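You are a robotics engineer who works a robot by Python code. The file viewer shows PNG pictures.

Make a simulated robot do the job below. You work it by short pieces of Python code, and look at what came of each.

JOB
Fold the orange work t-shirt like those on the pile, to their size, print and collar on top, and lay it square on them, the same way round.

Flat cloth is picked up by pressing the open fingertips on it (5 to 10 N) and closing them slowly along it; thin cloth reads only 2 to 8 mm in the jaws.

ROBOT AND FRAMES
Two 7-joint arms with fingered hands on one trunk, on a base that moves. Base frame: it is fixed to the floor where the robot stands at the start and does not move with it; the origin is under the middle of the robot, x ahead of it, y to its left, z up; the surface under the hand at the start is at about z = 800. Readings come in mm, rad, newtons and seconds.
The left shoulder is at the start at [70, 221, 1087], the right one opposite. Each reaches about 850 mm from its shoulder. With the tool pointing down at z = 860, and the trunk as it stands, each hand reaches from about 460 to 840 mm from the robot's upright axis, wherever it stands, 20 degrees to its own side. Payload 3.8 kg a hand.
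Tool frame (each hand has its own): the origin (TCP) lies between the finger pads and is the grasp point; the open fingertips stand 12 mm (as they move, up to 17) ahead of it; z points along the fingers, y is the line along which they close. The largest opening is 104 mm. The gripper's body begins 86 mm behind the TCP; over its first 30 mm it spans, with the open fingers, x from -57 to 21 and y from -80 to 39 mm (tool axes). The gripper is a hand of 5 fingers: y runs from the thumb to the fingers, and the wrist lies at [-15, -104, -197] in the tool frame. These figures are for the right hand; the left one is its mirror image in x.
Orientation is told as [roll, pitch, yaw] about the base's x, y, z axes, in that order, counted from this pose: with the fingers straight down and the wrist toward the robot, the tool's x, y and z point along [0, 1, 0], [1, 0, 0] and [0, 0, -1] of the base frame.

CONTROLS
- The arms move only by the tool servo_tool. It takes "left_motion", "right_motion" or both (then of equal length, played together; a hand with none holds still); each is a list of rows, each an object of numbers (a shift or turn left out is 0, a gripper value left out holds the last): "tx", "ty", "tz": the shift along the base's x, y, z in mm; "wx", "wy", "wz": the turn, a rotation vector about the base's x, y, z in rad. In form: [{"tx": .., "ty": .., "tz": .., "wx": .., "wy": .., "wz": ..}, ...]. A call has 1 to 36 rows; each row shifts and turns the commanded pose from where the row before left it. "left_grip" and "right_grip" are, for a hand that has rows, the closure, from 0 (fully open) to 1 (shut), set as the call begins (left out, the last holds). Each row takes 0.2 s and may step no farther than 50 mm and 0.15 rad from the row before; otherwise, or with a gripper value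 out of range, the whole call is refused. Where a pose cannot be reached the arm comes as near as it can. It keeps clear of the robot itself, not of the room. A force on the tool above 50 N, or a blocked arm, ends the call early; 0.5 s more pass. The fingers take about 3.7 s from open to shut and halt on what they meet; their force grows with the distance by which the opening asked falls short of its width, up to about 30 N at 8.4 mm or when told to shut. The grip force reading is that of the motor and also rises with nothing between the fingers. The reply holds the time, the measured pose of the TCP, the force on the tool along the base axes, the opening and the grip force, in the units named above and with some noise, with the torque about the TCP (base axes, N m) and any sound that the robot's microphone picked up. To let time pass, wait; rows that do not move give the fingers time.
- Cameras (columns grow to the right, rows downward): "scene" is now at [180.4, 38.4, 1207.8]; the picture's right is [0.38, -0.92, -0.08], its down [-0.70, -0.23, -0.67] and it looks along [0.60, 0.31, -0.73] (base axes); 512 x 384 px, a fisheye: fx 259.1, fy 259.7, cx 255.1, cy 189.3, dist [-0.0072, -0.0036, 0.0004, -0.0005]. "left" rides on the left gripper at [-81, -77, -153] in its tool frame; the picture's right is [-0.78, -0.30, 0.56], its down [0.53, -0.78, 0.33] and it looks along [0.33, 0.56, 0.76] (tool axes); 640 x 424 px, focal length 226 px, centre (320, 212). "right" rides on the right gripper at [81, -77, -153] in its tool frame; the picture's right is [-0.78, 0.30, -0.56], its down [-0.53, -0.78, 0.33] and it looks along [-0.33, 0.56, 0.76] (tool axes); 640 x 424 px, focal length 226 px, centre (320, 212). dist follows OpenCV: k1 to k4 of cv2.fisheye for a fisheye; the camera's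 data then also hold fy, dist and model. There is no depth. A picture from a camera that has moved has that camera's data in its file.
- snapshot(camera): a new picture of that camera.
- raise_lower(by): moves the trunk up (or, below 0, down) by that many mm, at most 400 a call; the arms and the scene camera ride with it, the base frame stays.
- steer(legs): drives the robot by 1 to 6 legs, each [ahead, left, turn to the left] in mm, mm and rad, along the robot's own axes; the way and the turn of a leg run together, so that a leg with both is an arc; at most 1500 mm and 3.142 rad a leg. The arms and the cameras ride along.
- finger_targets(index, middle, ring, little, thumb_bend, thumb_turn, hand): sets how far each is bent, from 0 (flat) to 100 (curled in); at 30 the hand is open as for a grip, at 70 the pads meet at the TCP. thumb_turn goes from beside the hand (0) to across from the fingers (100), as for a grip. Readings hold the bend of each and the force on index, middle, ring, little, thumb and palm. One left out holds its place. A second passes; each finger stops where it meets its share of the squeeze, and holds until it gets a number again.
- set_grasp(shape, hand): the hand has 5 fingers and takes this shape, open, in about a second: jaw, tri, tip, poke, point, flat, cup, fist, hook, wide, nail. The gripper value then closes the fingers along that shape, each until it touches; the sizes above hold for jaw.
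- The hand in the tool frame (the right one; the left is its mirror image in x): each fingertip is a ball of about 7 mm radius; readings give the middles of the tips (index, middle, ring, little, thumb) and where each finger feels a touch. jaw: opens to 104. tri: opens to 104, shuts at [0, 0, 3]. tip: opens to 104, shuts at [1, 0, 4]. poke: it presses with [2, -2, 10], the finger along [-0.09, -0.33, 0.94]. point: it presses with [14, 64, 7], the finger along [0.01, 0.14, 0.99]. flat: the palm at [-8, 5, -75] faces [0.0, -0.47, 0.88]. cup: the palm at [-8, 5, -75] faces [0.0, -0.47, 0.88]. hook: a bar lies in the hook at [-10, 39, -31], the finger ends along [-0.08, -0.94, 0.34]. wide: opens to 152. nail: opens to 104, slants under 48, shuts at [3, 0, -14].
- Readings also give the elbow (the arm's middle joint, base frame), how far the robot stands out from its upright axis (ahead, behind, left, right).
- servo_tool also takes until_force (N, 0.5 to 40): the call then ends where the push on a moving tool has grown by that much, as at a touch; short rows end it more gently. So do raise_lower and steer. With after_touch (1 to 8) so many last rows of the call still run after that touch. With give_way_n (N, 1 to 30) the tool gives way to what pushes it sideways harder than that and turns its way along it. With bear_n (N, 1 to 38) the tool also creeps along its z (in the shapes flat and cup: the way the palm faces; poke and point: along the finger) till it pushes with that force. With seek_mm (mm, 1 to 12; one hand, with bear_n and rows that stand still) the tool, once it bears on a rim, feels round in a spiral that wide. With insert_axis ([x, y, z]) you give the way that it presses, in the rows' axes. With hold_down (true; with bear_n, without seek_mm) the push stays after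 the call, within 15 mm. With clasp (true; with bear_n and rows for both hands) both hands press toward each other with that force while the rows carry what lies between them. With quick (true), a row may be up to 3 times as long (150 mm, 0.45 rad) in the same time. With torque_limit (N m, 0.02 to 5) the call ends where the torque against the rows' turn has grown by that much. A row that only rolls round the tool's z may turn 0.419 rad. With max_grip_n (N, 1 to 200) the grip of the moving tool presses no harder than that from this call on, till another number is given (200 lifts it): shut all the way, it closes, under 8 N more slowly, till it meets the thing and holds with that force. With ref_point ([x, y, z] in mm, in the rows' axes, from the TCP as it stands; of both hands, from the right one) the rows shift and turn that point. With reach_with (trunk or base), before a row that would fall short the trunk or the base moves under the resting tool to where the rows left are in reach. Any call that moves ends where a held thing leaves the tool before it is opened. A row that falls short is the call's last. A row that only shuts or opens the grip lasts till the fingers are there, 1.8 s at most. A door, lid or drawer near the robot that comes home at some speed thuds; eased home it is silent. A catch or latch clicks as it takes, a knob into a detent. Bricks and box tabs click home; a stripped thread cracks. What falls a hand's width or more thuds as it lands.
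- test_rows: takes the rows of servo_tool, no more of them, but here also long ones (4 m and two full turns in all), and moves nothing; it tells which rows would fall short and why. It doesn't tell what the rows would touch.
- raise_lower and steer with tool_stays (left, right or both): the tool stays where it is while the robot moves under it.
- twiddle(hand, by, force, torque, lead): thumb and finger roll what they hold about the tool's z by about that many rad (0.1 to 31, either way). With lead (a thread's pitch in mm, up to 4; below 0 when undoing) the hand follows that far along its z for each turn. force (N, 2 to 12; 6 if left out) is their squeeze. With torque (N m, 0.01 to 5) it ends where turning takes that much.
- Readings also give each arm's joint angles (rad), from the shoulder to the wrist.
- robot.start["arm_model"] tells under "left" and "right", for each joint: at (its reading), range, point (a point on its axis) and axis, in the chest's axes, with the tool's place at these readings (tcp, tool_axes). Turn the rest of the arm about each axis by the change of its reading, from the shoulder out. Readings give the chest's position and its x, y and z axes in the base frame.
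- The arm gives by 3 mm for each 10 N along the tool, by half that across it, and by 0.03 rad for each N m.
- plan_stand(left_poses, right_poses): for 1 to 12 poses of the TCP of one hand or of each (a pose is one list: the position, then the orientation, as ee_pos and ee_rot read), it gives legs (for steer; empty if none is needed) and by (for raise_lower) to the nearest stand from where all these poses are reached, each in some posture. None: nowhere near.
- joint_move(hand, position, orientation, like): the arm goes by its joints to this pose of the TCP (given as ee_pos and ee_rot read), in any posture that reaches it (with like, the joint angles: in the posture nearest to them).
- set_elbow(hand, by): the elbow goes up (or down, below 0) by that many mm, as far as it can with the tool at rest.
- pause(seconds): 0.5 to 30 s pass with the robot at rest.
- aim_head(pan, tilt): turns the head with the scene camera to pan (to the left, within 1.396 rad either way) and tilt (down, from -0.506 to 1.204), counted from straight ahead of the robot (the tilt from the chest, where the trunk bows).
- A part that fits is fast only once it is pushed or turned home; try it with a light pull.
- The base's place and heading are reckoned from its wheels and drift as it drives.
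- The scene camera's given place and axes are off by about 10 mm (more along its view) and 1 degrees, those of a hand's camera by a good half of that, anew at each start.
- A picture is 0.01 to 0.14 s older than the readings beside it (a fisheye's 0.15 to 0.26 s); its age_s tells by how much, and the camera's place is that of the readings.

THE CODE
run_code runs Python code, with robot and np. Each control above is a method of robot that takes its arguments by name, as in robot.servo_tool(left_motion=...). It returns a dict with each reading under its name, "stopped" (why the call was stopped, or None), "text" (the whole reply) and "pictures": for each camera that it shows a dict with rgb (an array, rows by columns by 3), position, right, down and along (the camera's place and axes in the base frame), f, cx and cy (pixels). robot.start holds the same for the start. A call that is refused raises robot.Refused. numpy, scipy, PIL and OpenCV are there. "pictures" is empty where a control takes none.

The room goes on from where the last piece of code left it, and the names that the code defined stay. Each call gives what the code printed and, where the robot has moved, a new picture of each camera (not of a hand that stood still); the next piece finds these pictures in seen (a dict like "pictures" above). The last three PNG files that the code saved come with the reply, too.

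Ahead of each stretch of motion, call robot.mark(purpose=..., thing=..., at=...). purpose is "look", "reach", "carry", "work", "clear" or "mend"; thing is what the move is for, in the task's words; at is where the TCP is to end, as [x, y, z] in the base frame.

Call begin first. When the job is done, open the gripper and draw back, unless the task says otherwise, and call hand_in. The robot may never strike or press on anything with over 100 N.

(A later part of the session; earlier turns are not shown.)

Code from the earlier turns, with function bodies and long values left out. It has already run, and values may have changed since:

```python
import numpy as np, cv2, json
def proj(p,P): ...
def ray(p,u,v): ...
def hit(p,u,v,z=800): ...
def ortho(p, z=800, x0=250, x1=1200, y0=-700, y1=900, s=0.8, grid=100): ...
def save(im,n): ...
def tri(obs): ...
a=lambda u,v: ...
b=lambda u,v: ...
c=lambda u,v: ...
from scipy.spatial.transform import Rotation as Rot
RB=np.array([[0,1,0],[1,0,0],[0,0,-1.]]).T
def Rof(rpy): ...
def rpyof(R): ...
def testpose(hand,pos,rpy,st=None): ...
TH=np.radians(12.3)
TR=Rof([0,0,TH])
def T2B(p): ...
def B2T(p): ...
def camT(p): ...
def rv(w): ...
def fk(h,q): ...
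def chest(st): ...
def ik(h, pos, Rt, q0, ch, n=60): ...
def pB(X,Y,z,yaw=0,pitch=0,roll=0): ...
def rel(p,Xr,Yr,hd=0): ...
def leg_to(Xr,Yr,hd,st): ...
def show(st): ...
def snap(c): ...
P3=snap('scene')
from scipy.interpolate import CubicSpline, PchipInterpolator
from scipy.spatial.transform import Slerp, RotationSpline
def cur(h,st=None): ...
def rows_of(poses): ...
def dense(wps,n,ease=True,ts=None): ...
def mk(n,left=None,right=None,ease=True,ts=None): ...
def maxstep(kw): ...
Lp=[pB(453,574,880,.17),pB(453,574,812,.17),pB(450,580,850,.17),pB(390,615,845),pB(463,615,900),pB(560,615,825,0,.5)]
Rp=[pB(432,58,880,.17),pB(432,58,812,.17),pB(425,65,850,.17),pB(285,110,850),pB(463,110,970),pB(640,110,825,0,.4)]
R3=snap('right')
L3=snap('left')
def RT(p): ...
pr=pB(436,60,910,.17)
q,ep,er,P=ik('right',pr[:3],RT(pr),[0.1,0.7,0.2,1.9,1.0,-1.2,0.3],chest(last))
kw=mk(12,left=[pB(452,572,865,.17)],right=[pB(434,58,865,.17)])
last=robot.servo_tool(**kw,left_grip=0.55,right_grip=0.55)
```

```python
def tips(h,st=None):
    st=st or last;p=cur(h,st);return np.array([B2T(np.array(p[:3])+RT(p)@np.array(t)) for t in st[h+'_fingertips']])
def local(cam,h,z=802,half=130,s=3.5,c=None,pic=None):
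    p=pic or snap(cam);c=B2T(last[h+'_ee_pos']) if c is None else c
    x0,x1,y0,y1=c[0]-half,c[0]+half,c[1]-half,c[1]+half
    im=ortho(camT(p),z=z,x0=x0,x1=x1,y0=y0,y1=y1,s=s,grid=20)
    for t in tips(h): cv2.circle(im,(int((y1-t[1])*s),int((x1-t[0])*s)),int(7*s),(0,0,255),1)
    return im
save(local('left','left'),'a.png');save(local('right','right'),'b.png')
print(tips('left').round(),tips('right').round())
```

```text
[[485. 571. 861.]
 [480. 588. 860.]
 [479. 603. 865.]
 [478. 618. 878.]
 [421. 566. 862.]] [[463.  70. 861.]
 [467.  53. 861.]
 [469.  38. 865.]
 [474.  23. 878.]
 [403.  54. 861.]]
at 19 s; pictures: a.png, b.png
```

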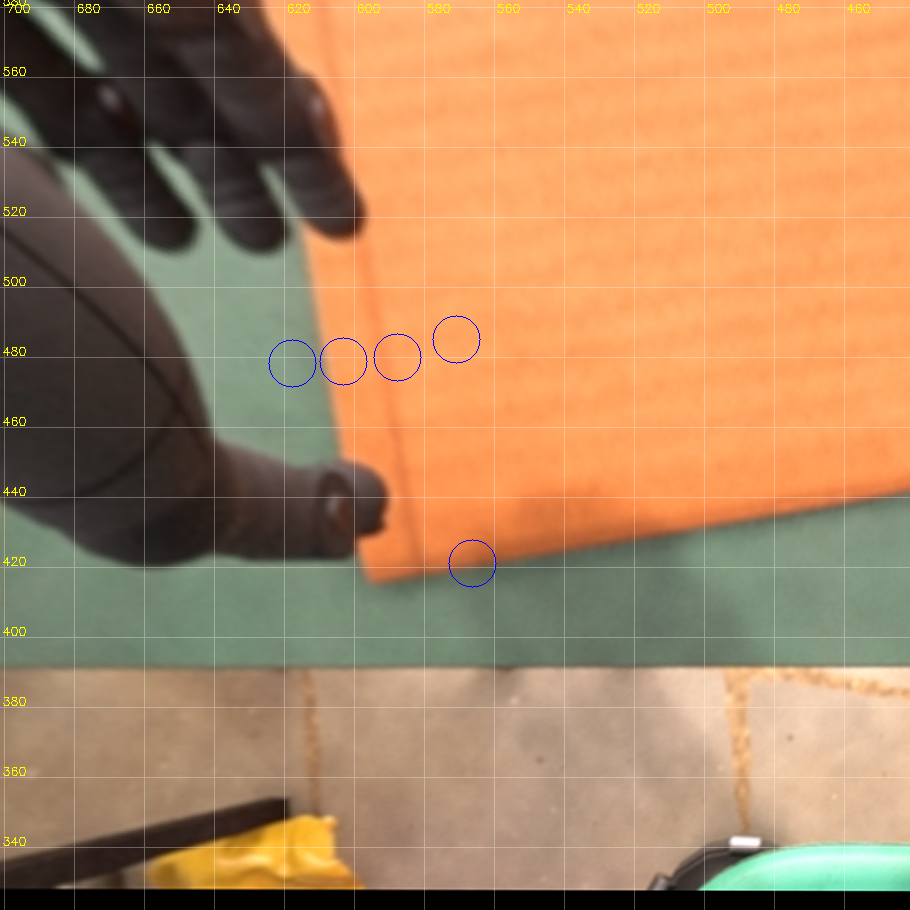

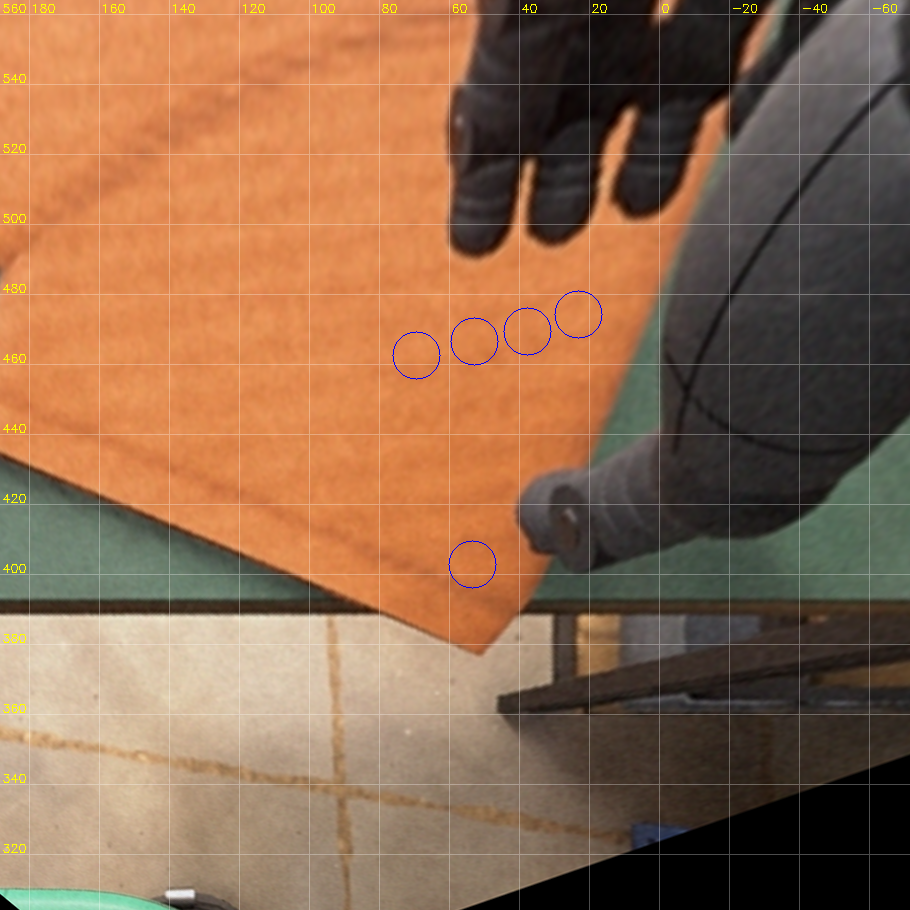

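```python
still=lambda n:[dict(tx=0.) for _ in range(n)]
kw=mk(5,left=[pB(458,576,821,.17)],right=[pB(434,60,821,.17)])
last=robot.servo_tool(**kw)
last=robot.servo_tool(left_motion=still(6),right_motion=still(6),bear_n=7);show(last)
print(last['text'][:600])
```

```text
t 22.2 stopped None
left T [458.2 576.6 809.1] rpyT [ 0.002 -0.002  0.172] F [-0.1, 0.2, 7.1] w 47.7 gf 0.0 ff [0.1, 0.0, 0.0, 0.1, 0.1, 0.1] q [0.14, 0.609, -0.398, 1.874, 0.173, -1.18, 0.742] elb [ 58. 718. 995.]
right T [435.   59.8 815.6] rpyT [ 0.007 -0.009  0.173] F [0.0, -0.2, 7.7] w 45.9 gf 0.1 ff [0.0, 0.0, 0.0, 0.0, 0.1, 0.0] q [-0.007, 0.709, -0.187, 1.899, 0.562, -0.998, 0.202] elb [  18.  -67. 1012.]
base [-19.8 340.2   0. ] -0.013 chest [ -34.  340. 1241.] [ 0.977  0.204 -0.056] [-312.0, 145.0] [540.0, 360.0, 460.0, 480.0]
time: 22.2
left_ee_pos: [324.8, 661.0, 809.1]
left_ee_rot: [0.002, -0.002, 0.387]
left_ft_force: [-0.1, 0.2, 7.1]
left_mean force: [-0.04, 0.15, 2.4]
left_torque: [-0.01, 0.04, 0.02]
left_grip_width: 47.7
left_finger_force: 0.0
left_shape: jaw
left_bend: [52.0, 53.0, 52.0, 52.0, 51.0, 100.0]
left_finger forces: [0.1, 0.0, 0.0, 0.1, 0.1, 0.1]
left_fingertips: [[-6.1, 30.3, 3.7], [11.3, 30.6, 2.9], [27.1, 31.7, 0.0], [41.6, 33.4, -12.9], [0.3, -31.5, 2.8]]
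left_joint angles: [0.14, 0.609, -0.398, 1.874, 0.173, -1.18, 0.742]
left_elbow: [-95.9, 714.0, 995.0]
right_ee_pos: [412.3, 151.1, 815.6]
ri
at 22 s; pictures: scene, right, left
```

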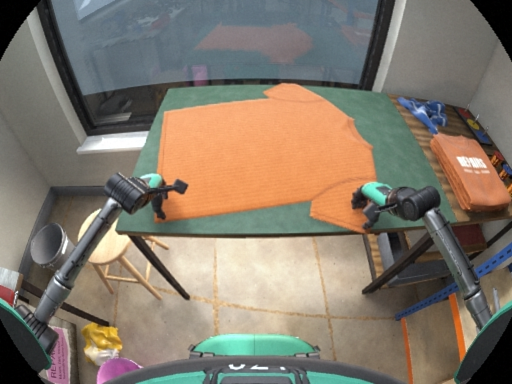

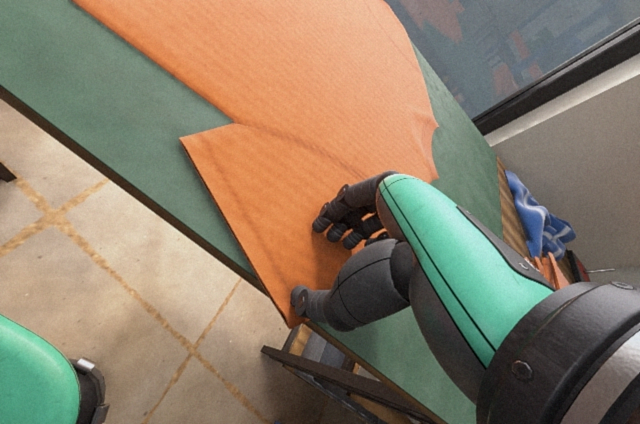

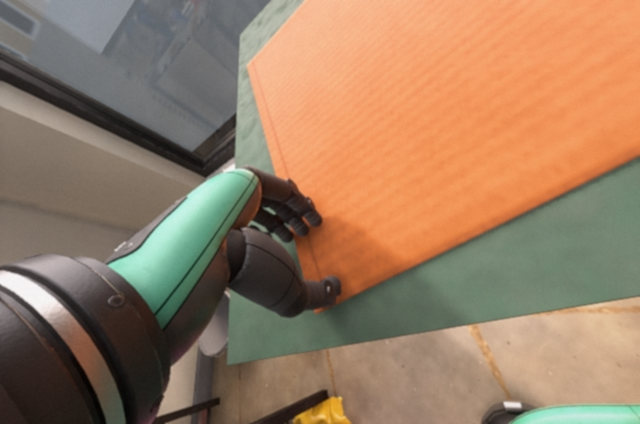

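```python
last=robot.servo_tool(left_motion=still(11),right_motion=still(11),bear_n=7,left_grip=1,right_grip=1);show(last)
def zoom(tag=''):
    l=snap('left')['rgb'][130:370,200:480];r=snap('right')['rgb'][130:370,160:440]
    save(cv2.resize(np.hstack([l,r]),None,fx=2.6,fy=2.6,interpolation=cv2.INTER_CUBIC),f'z{tag}.png')
zoom()
```

```text
t 27.0 stopped None
left T [458.1 576.1 810.3] rpyT [ 0.    -0.004  0.172] F [1.7, -0.4, 6.5] w 0.0 gf 29.8 ff [0.0, 0.0, 0.0, 0.0, 0.0, 0.0] q [0.14, 0.609, -0.396, 1.878, 0.173, -1.183, 0.742] elb [ 58. 718. 995.]
right T [434.9  59.6 815.7] rpyT [ 0.007 -0.004  0.173] F [-0.6, -0.4, 7.1] w 0.0 gf 30.7 ff [0.1, 0.0, 0.0, 0.0, 0.1, 0.0] q [-0.003, 0.71, -0.188, 1.897, 0.565, -1.004, 0.202] elb [  19.  -68. 1012.]
base [-19.8 340.2   0. ] -0.013 chest [ -34.  340. 1241.] [ 0.977  0.204 -0.056] [-312.0, 145.0] [520.0, 360.0, 460.0, 480.0]
at 27 s; pictures: scene, right, left, z.png
```

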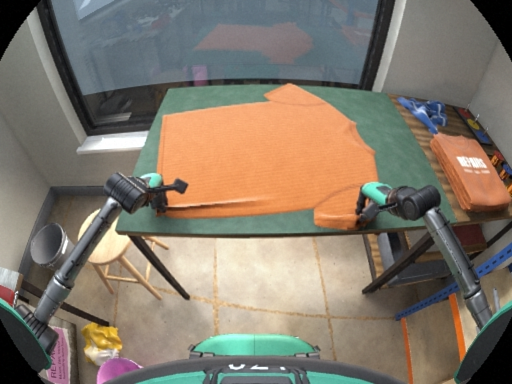

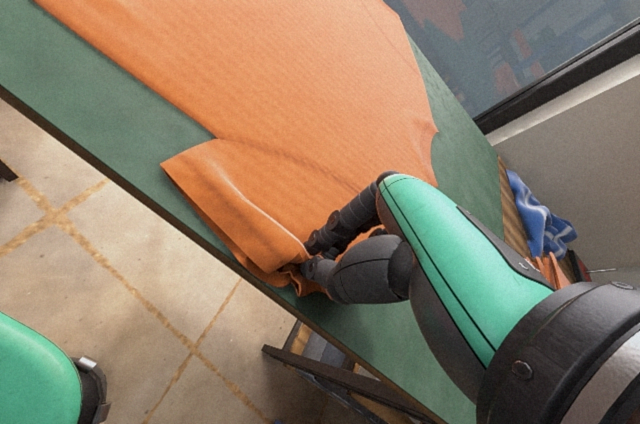

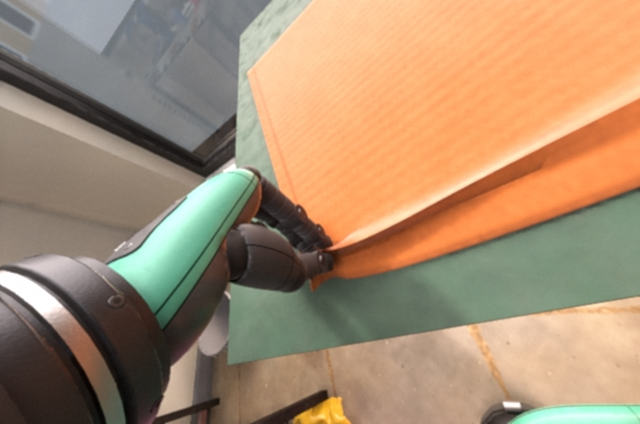

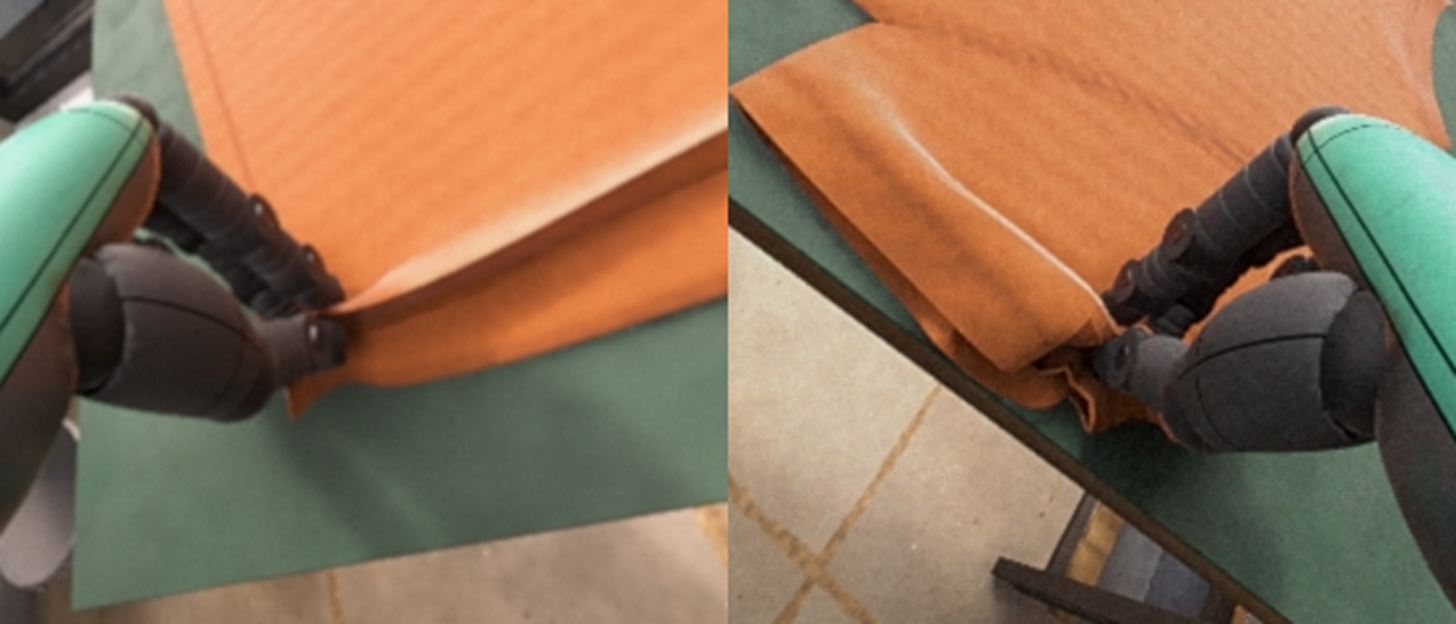

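```python
robot.mark(purpose="work",thing="near side of the t-shirt",at=pB(452,580,850)[:3])
kw=mk(6,left=[pB(452,580,850,.16)],right=[pB(424,64,855,.15)])
last=robot.servo_tool(**kw);show(last);zoom()
def top(name='a.png',z=802,x0=230,x1=1130,y0=-300,y1=800,s=1.1,cam='scene'):
    p=snap(cam);save(ortho(camT(p),z=z,x0=x0,x1=x1,y0=y0,y1=y1,s=s,grid=50),name);return p
top()
```

```text
t 28.6 stopped None
left T [451.6 580.8 845.4] rpyT [0.002 0.003 0.165] F [0.4, -0.3, -0.2] w 0.0 gf 29.9 ff [0.1, 0.0, 0.0, 0.0, 0.0, 0.0] q [0.134, 0.653, -0.351, 1.983, 0.234, -1.272, 0.723] elb [  57.  730. 1003.]
right T [423.5  63.7 851.2] rpyT [0.002 0.007 0.153] F [0.1, 0.1, -0.4] w 0.0 gf 30.2 ff [0.1, 0.0, 0.1, 0.1, 0.1, 0.0] q [-0.026, 0.742, -0.143, 2.023, 0.565, -1.114, 0.271] elb [  15.  -76. 1019.]
base [-19.8 340.2   0. ] -0.013 chest [ -32.  340. 1240.] [ 0.977  0.204 -0.057] [-312.0, 145.0] [520.0, 360.0, 470.0, 490.0]
at 29 s; pictures: scene, right, left, z.png, a.png
```

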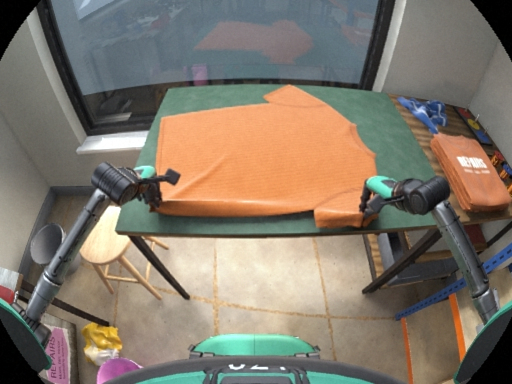

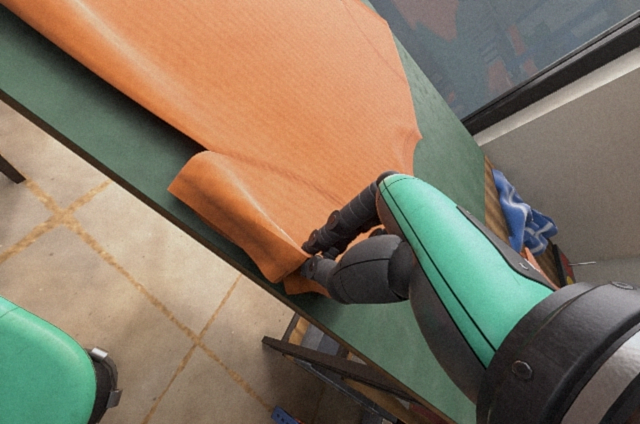

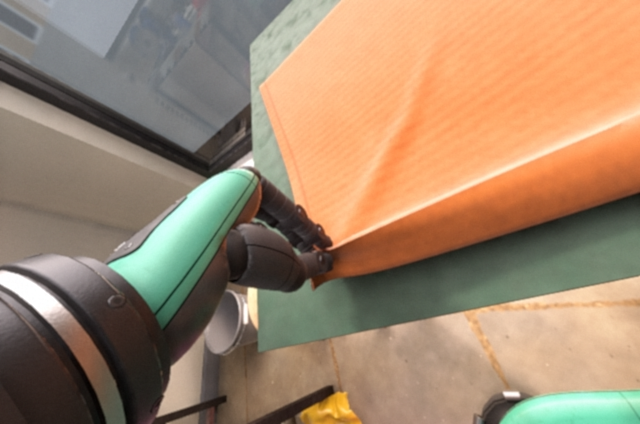

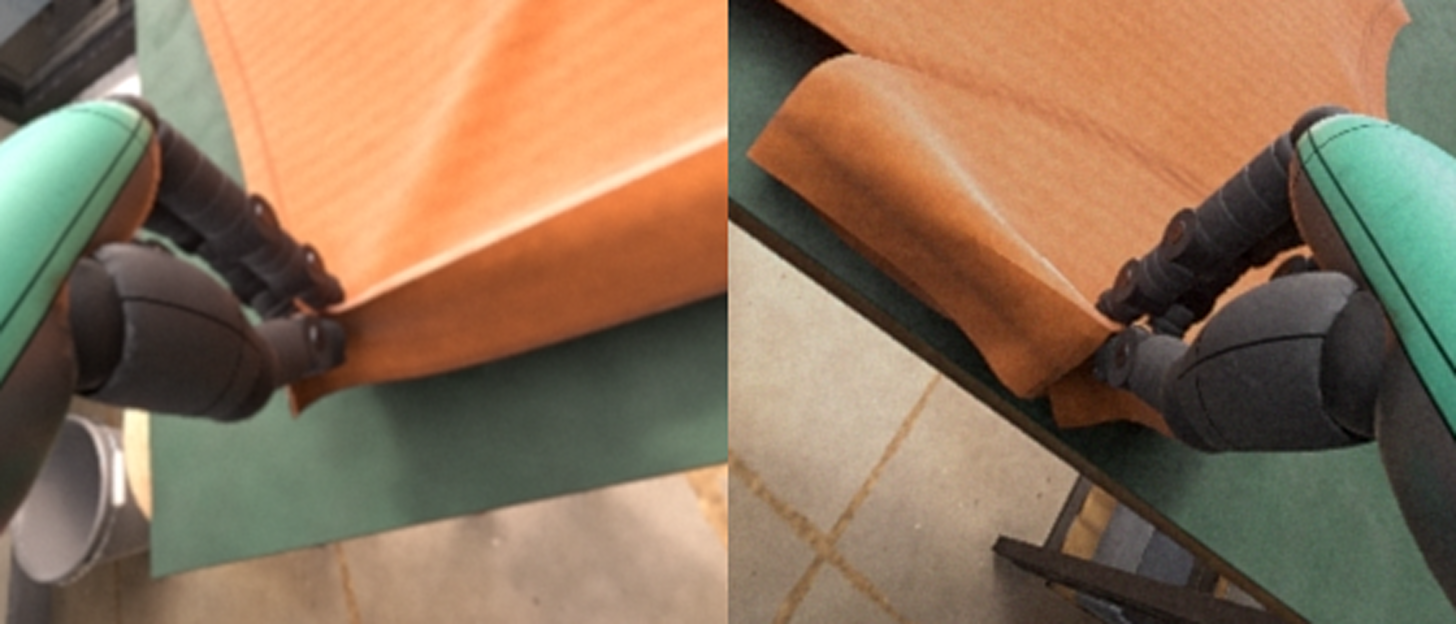

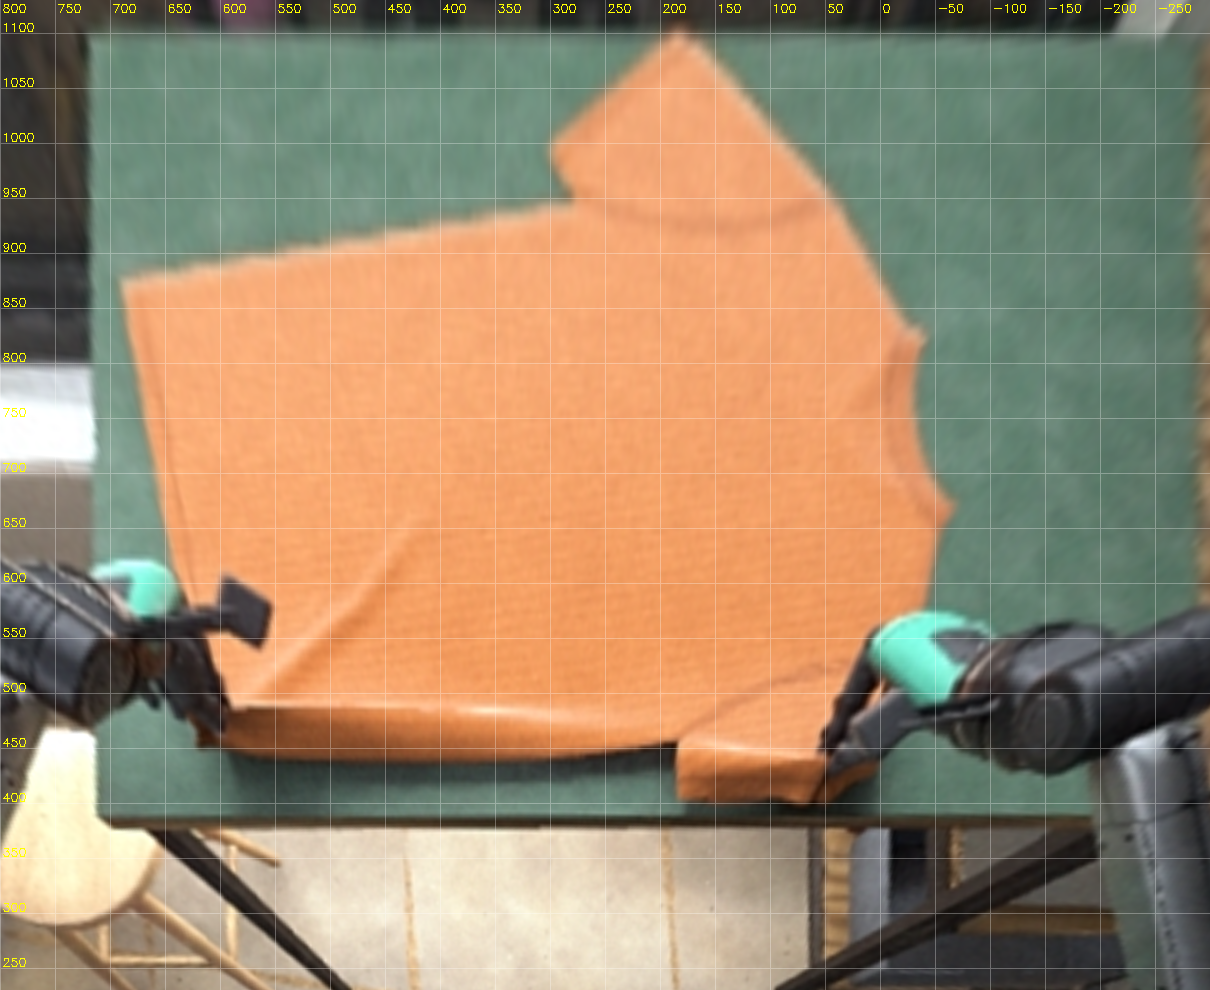

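```python
kw=mk(14,left=[pB(408,615,848,0)],right=[pB(300,108,852,0)]);print(maxstep(kw))
t=robot.test_rows(**kw)['text'].split('\n')[0];print(t)
if t.startswith('every'):
    robot.mark(purpose="work",thing="t-shirt, drawn clear of the window",at=pB(300,108,852)[:3])
    last=robot.servo_tool(**kw);show(last);zoom();top()
```

```text
{'left_motion': (np.float64(4.8), np.float64(0.014)), 'right_motion': (np.float64(11.4), np.float64(0.013))}
every row is in reach
t 32.2 stopped None
left T [408.3 614.8 847.6] rpyT [-0.004  0.002 -0.006] F [0.3, -0.5, -0.2] w 0.0 gf 29.6 ff [0.0, 0.0, 0.0, 0.0, 0.1, 0.0] q [-0.096, 0.857, -0.192, 2.105, 0.445, -1.094, 0.592] elb [  10.  778. 1041.]
right T [299.8 108.6 852.3] rpyT [-0.    -0.002 -0.002] F [0.4, -0.1, -0.3] w 0.0 gf 29.8 ff [0.0, 0.1, 0.1, 0.0, 0.0, 0.0] q [-0.513, 0.654, -0.063, 2.447, 0.169, -1.161, 0.569] elb [ -96.  -58. 1026.]
base [-19.8 340.2   0. ] -0.013 chest [ -33.  340. 1240.] [ 0.977  0.204 -0.057] [-312.0, 145.0] [470.0, 360.0, 520.0, 470.0]
at 33 s; pictures: scene, right, left, z.png, a.png
```

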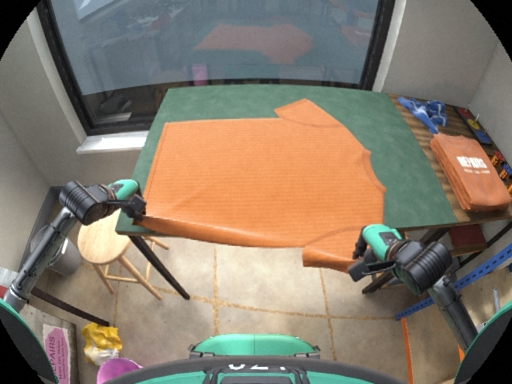

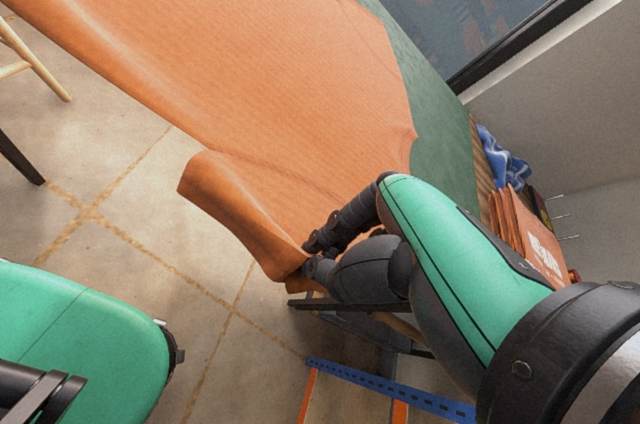

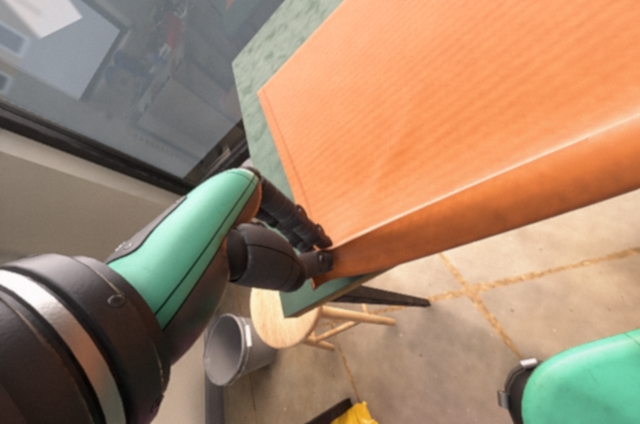

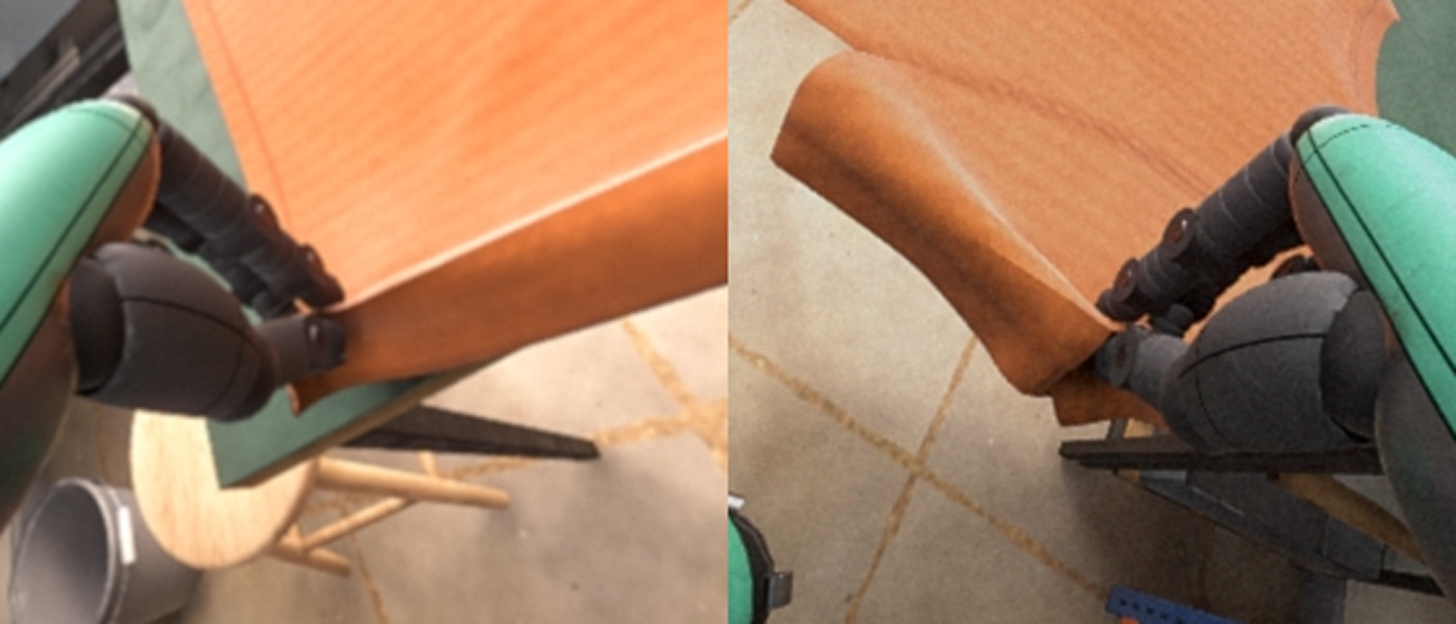

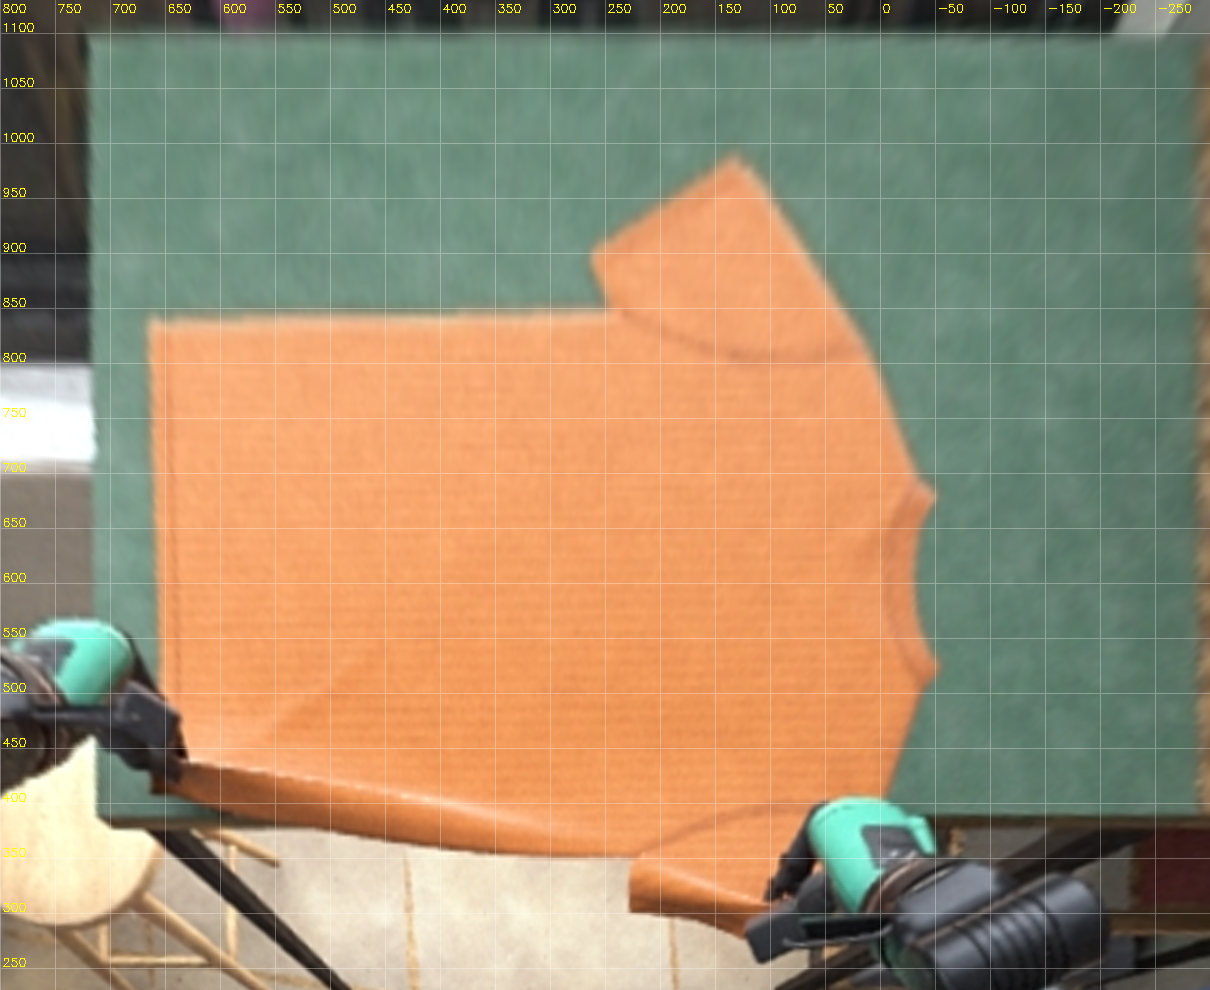

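```python
def arc(Xf,R,Y,angs,z0=812,k=0.92,sg=1,pitch=None,yaw=0):
    return [pB(Xf-sg*R*np.cos(a),Y,z0+k*R*np.sin(a),yaw,p) for a,p in zip(angs,pitch)]
Lw=[pB(420,616,852,0,.12),pB(436,617,857,0,.28),pB(455,617,860,0,.45)]
Rw=[pB(330,109,905,0,.12),pB(385,110,945,0,.28),pB(465,110,962,0,.45)]
kw=mk(12,left=Lw,right=Rw);print(maxstep(kw))
t=robot.test_rows(**kw)['text'].split('\n')[0];print(t)
if t.startswith('every'):
    robot.mark(purpose="work",thing="near side of the t-shirt, folded in",at=pB(615,110,840)[:3])
    last=robot.servo_tool(**kw);show(last)
    last=robot.steer(legs=[[150,0,0]],tool_stays='both');show(last);zoom();top()
```

```text
{'left_motion': (np.float64(5.3), np.float64(0.049)), 'right_motion': (np.float64(21.7), np.float64(0.049))}
every row is in reach
t 35.7 stopped None
left T [455.  616.5 860.5] rpyT [ 0.     0.452 -0.005] F [0.4, -0.2, 0.2] w 0.0 gf 30.1 ff [0.1, 0.0, 0.1, 0.0, 0.1, 0.0] q [0.504, 0.677, -0.424, 1.627, 0.716, -1.592, 0.368] elb [ 136.  733. 1038.]
right T [465.  110.5 961.5] rpyT [-0.003  0.45   0.001] F [-0.8, -0.2, 0.2] w 0.0 gf 30.3 ff [0.0, 0.0, 0.0, 0.0, 0.0, 0.0] q [0.696, 0.524, -0.401, 1.696, 0.661, -1.892, 0.422] elb [ 180.  -19. 1047.]
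base [-19.8 340.2   0. ] -0.013 chest [ -32.  340. 1240.] [ 0.977  0.204 -0.057] [-312.0, 145.0] [560.0, 360.0, 470.0, 430.0]
t 39.6 stopped None
left T [454.5 616.4 859.8] rpyT [-0.002  0.456 -0.006] F [0.5, -0.5, 0.0] w 0.0 gf 30.1 ff [0.1, 0.0, 0.1, 0.0, 0.0, 0.0] q [-0.103, 0.969, -0.15, 2.197, 0.798, -1.515, 0.59] elb [ 163.  796. 1068.]
right T [464.9 108.9 961.5] rpyT [-0.004  0.454  0.   ] F [-0.9, -0.6, 0.0] w 0.0 gf 30.6 ff [0.0, 0.0, 0.1, 0.0, 0.1, 0.1] q [0.234, 0.689, -0.183, 2.304, 0.754, -2.004, 0.611] elb [ 223.  -66. 1019.]
base [133.8 338.5   0. ] -0.015 chest [ 117.  338. 1241.] [ 0.977  0.204 -0.056] [-312.0, 144.0] [410.0, 360.0, 540.0, 480.0]
at 40 s; pictures: scene, right, left, z.png, a.png
```

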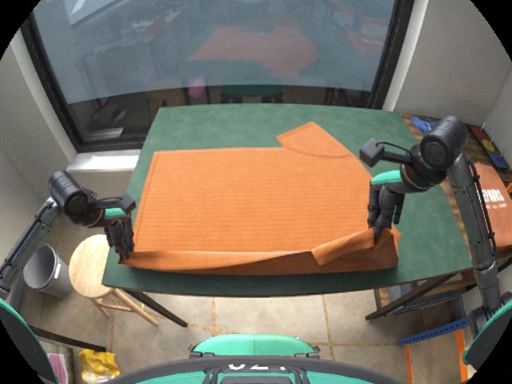

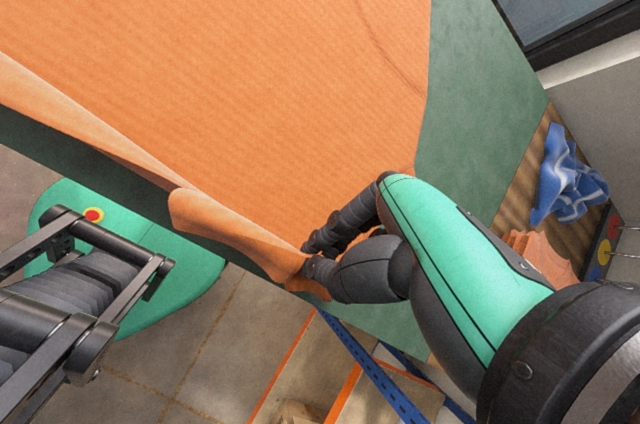

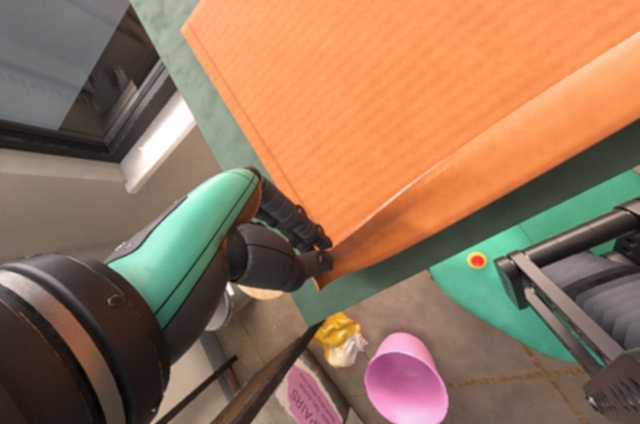

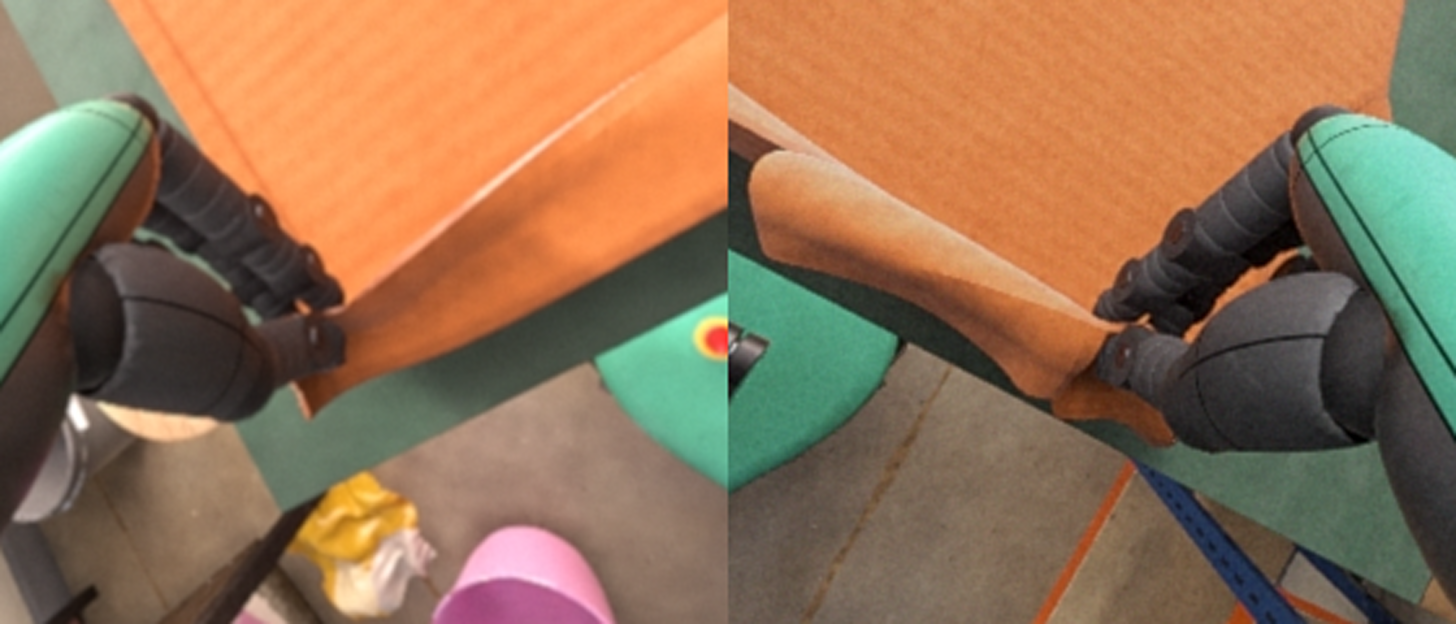

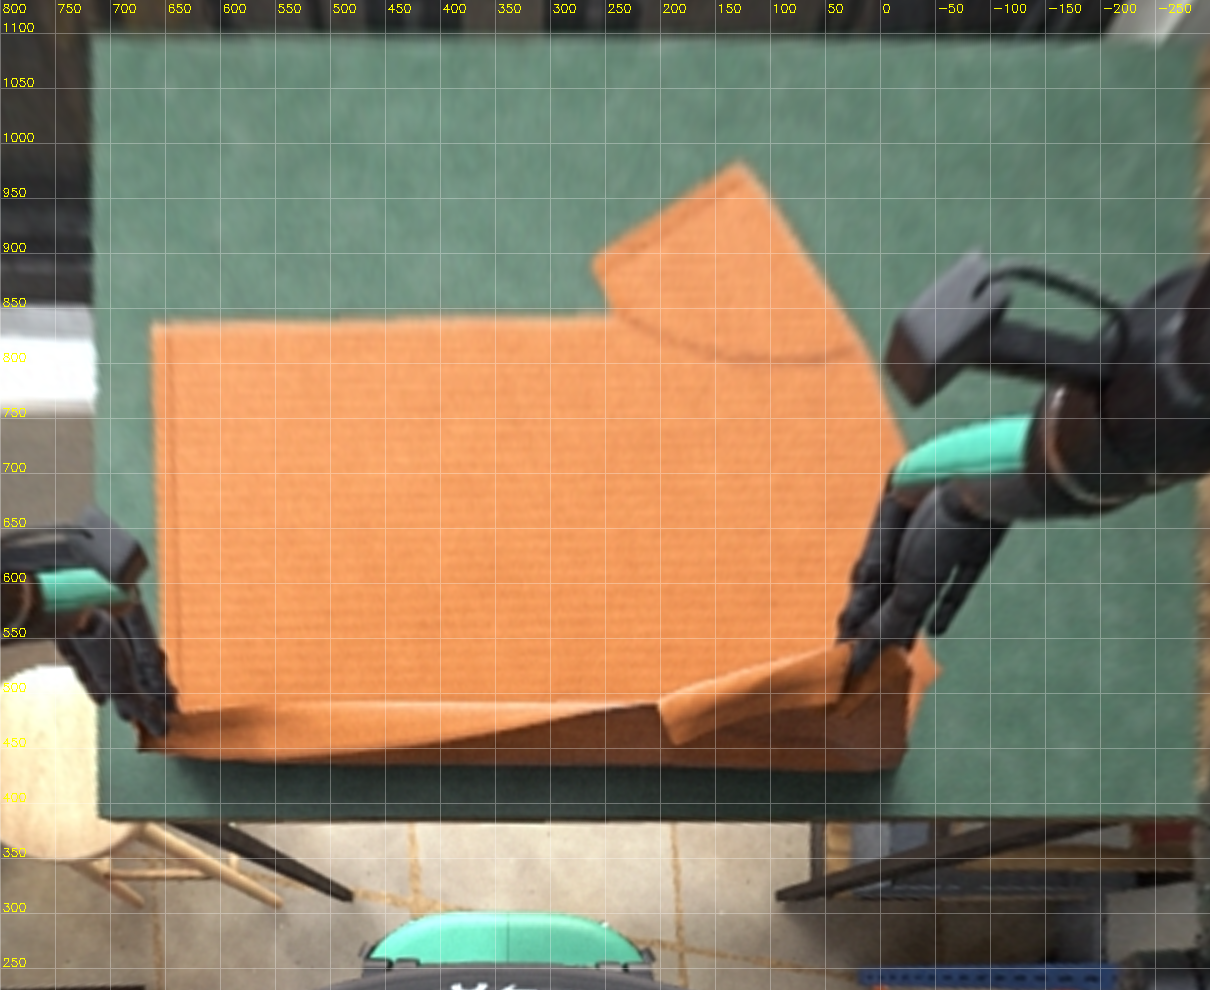

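```python
for pe in (1.0,.9,.8,.7):
    Lw=[pB(475,617,856,0,.45+(pe-.45)*.25),pB(492,617,843,0,.45+(pe-.45)*.65),pB(501,617,828,0,pe)]
    Rw=[pB(535,110,940,0,.45+(pe-.45)*.2),pB(592,110,890,0,.45+(pe-.45)*.6),pB(620,110,838,0,pe)]
    kw=mk(14,left=Lw,right=Rw);print(pe,maxstep(kw))
    t=robot.test_rows(**kw)['text'].split('\n');print(t[:2])
    if t[0].startswith('every'): break
if t[0].startswith('every'):
    last=robot.servo_tool(**kw,until_force=None) if False else robot.servo_tool(**kw);show(last);zoom();top()
```

```text
1.0 {'left_motion': (np.float64(5.9), np.float64(0.058)), 'right_motion': (np.float64(21.1), np.float64(0.058))}
['every row is in reach', 'left fingertips at the last pose, as now bent (base frame): [[358.0, 703.0, 822.0], [354.0, 720.0, 824.0], [351.0, 736.0, 829.0], [360.0, 753.0, 833.0], [350.0, 708.0, 834.0]]']
t 43.1 stopped None
left T [501.6 617.1 828.3] rpyT [0.005 1.    0.   ] F [1.1, -0.8, 0.7] w 0.0 gf 30.1 ff [0.1, 0.0, 0.0, 0.0, 0.0, 0.1] q [0.588, 0.71, -0.649, 1.442, 0.99, -1.878, 0.405] elb [ 299.  734. 1050.]
right T [620.9 109.9 838. ] rpyT [0.007 1.002 0.005] F [-1.6, -1.5, 0.3] w 0.0 gf 29.9 ff [0.1, 0.1, 0.1, 0.1, 0.0, 0.0] q [1.075, 0.257, -0.817, 0.581, 0.869, -1.761, 0.171] elb [ 410.   61. 1105.]
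base [133.8 338.5   0. ] -0.015 chest [ 118.  338. 1241.] [ 0.977  0.204 -0.057] [-312.0, 144.0] [650.0, 360.0, 480.0, 350.0]
at 43 s; pictures: scene, right, left, z.png, a.png
```

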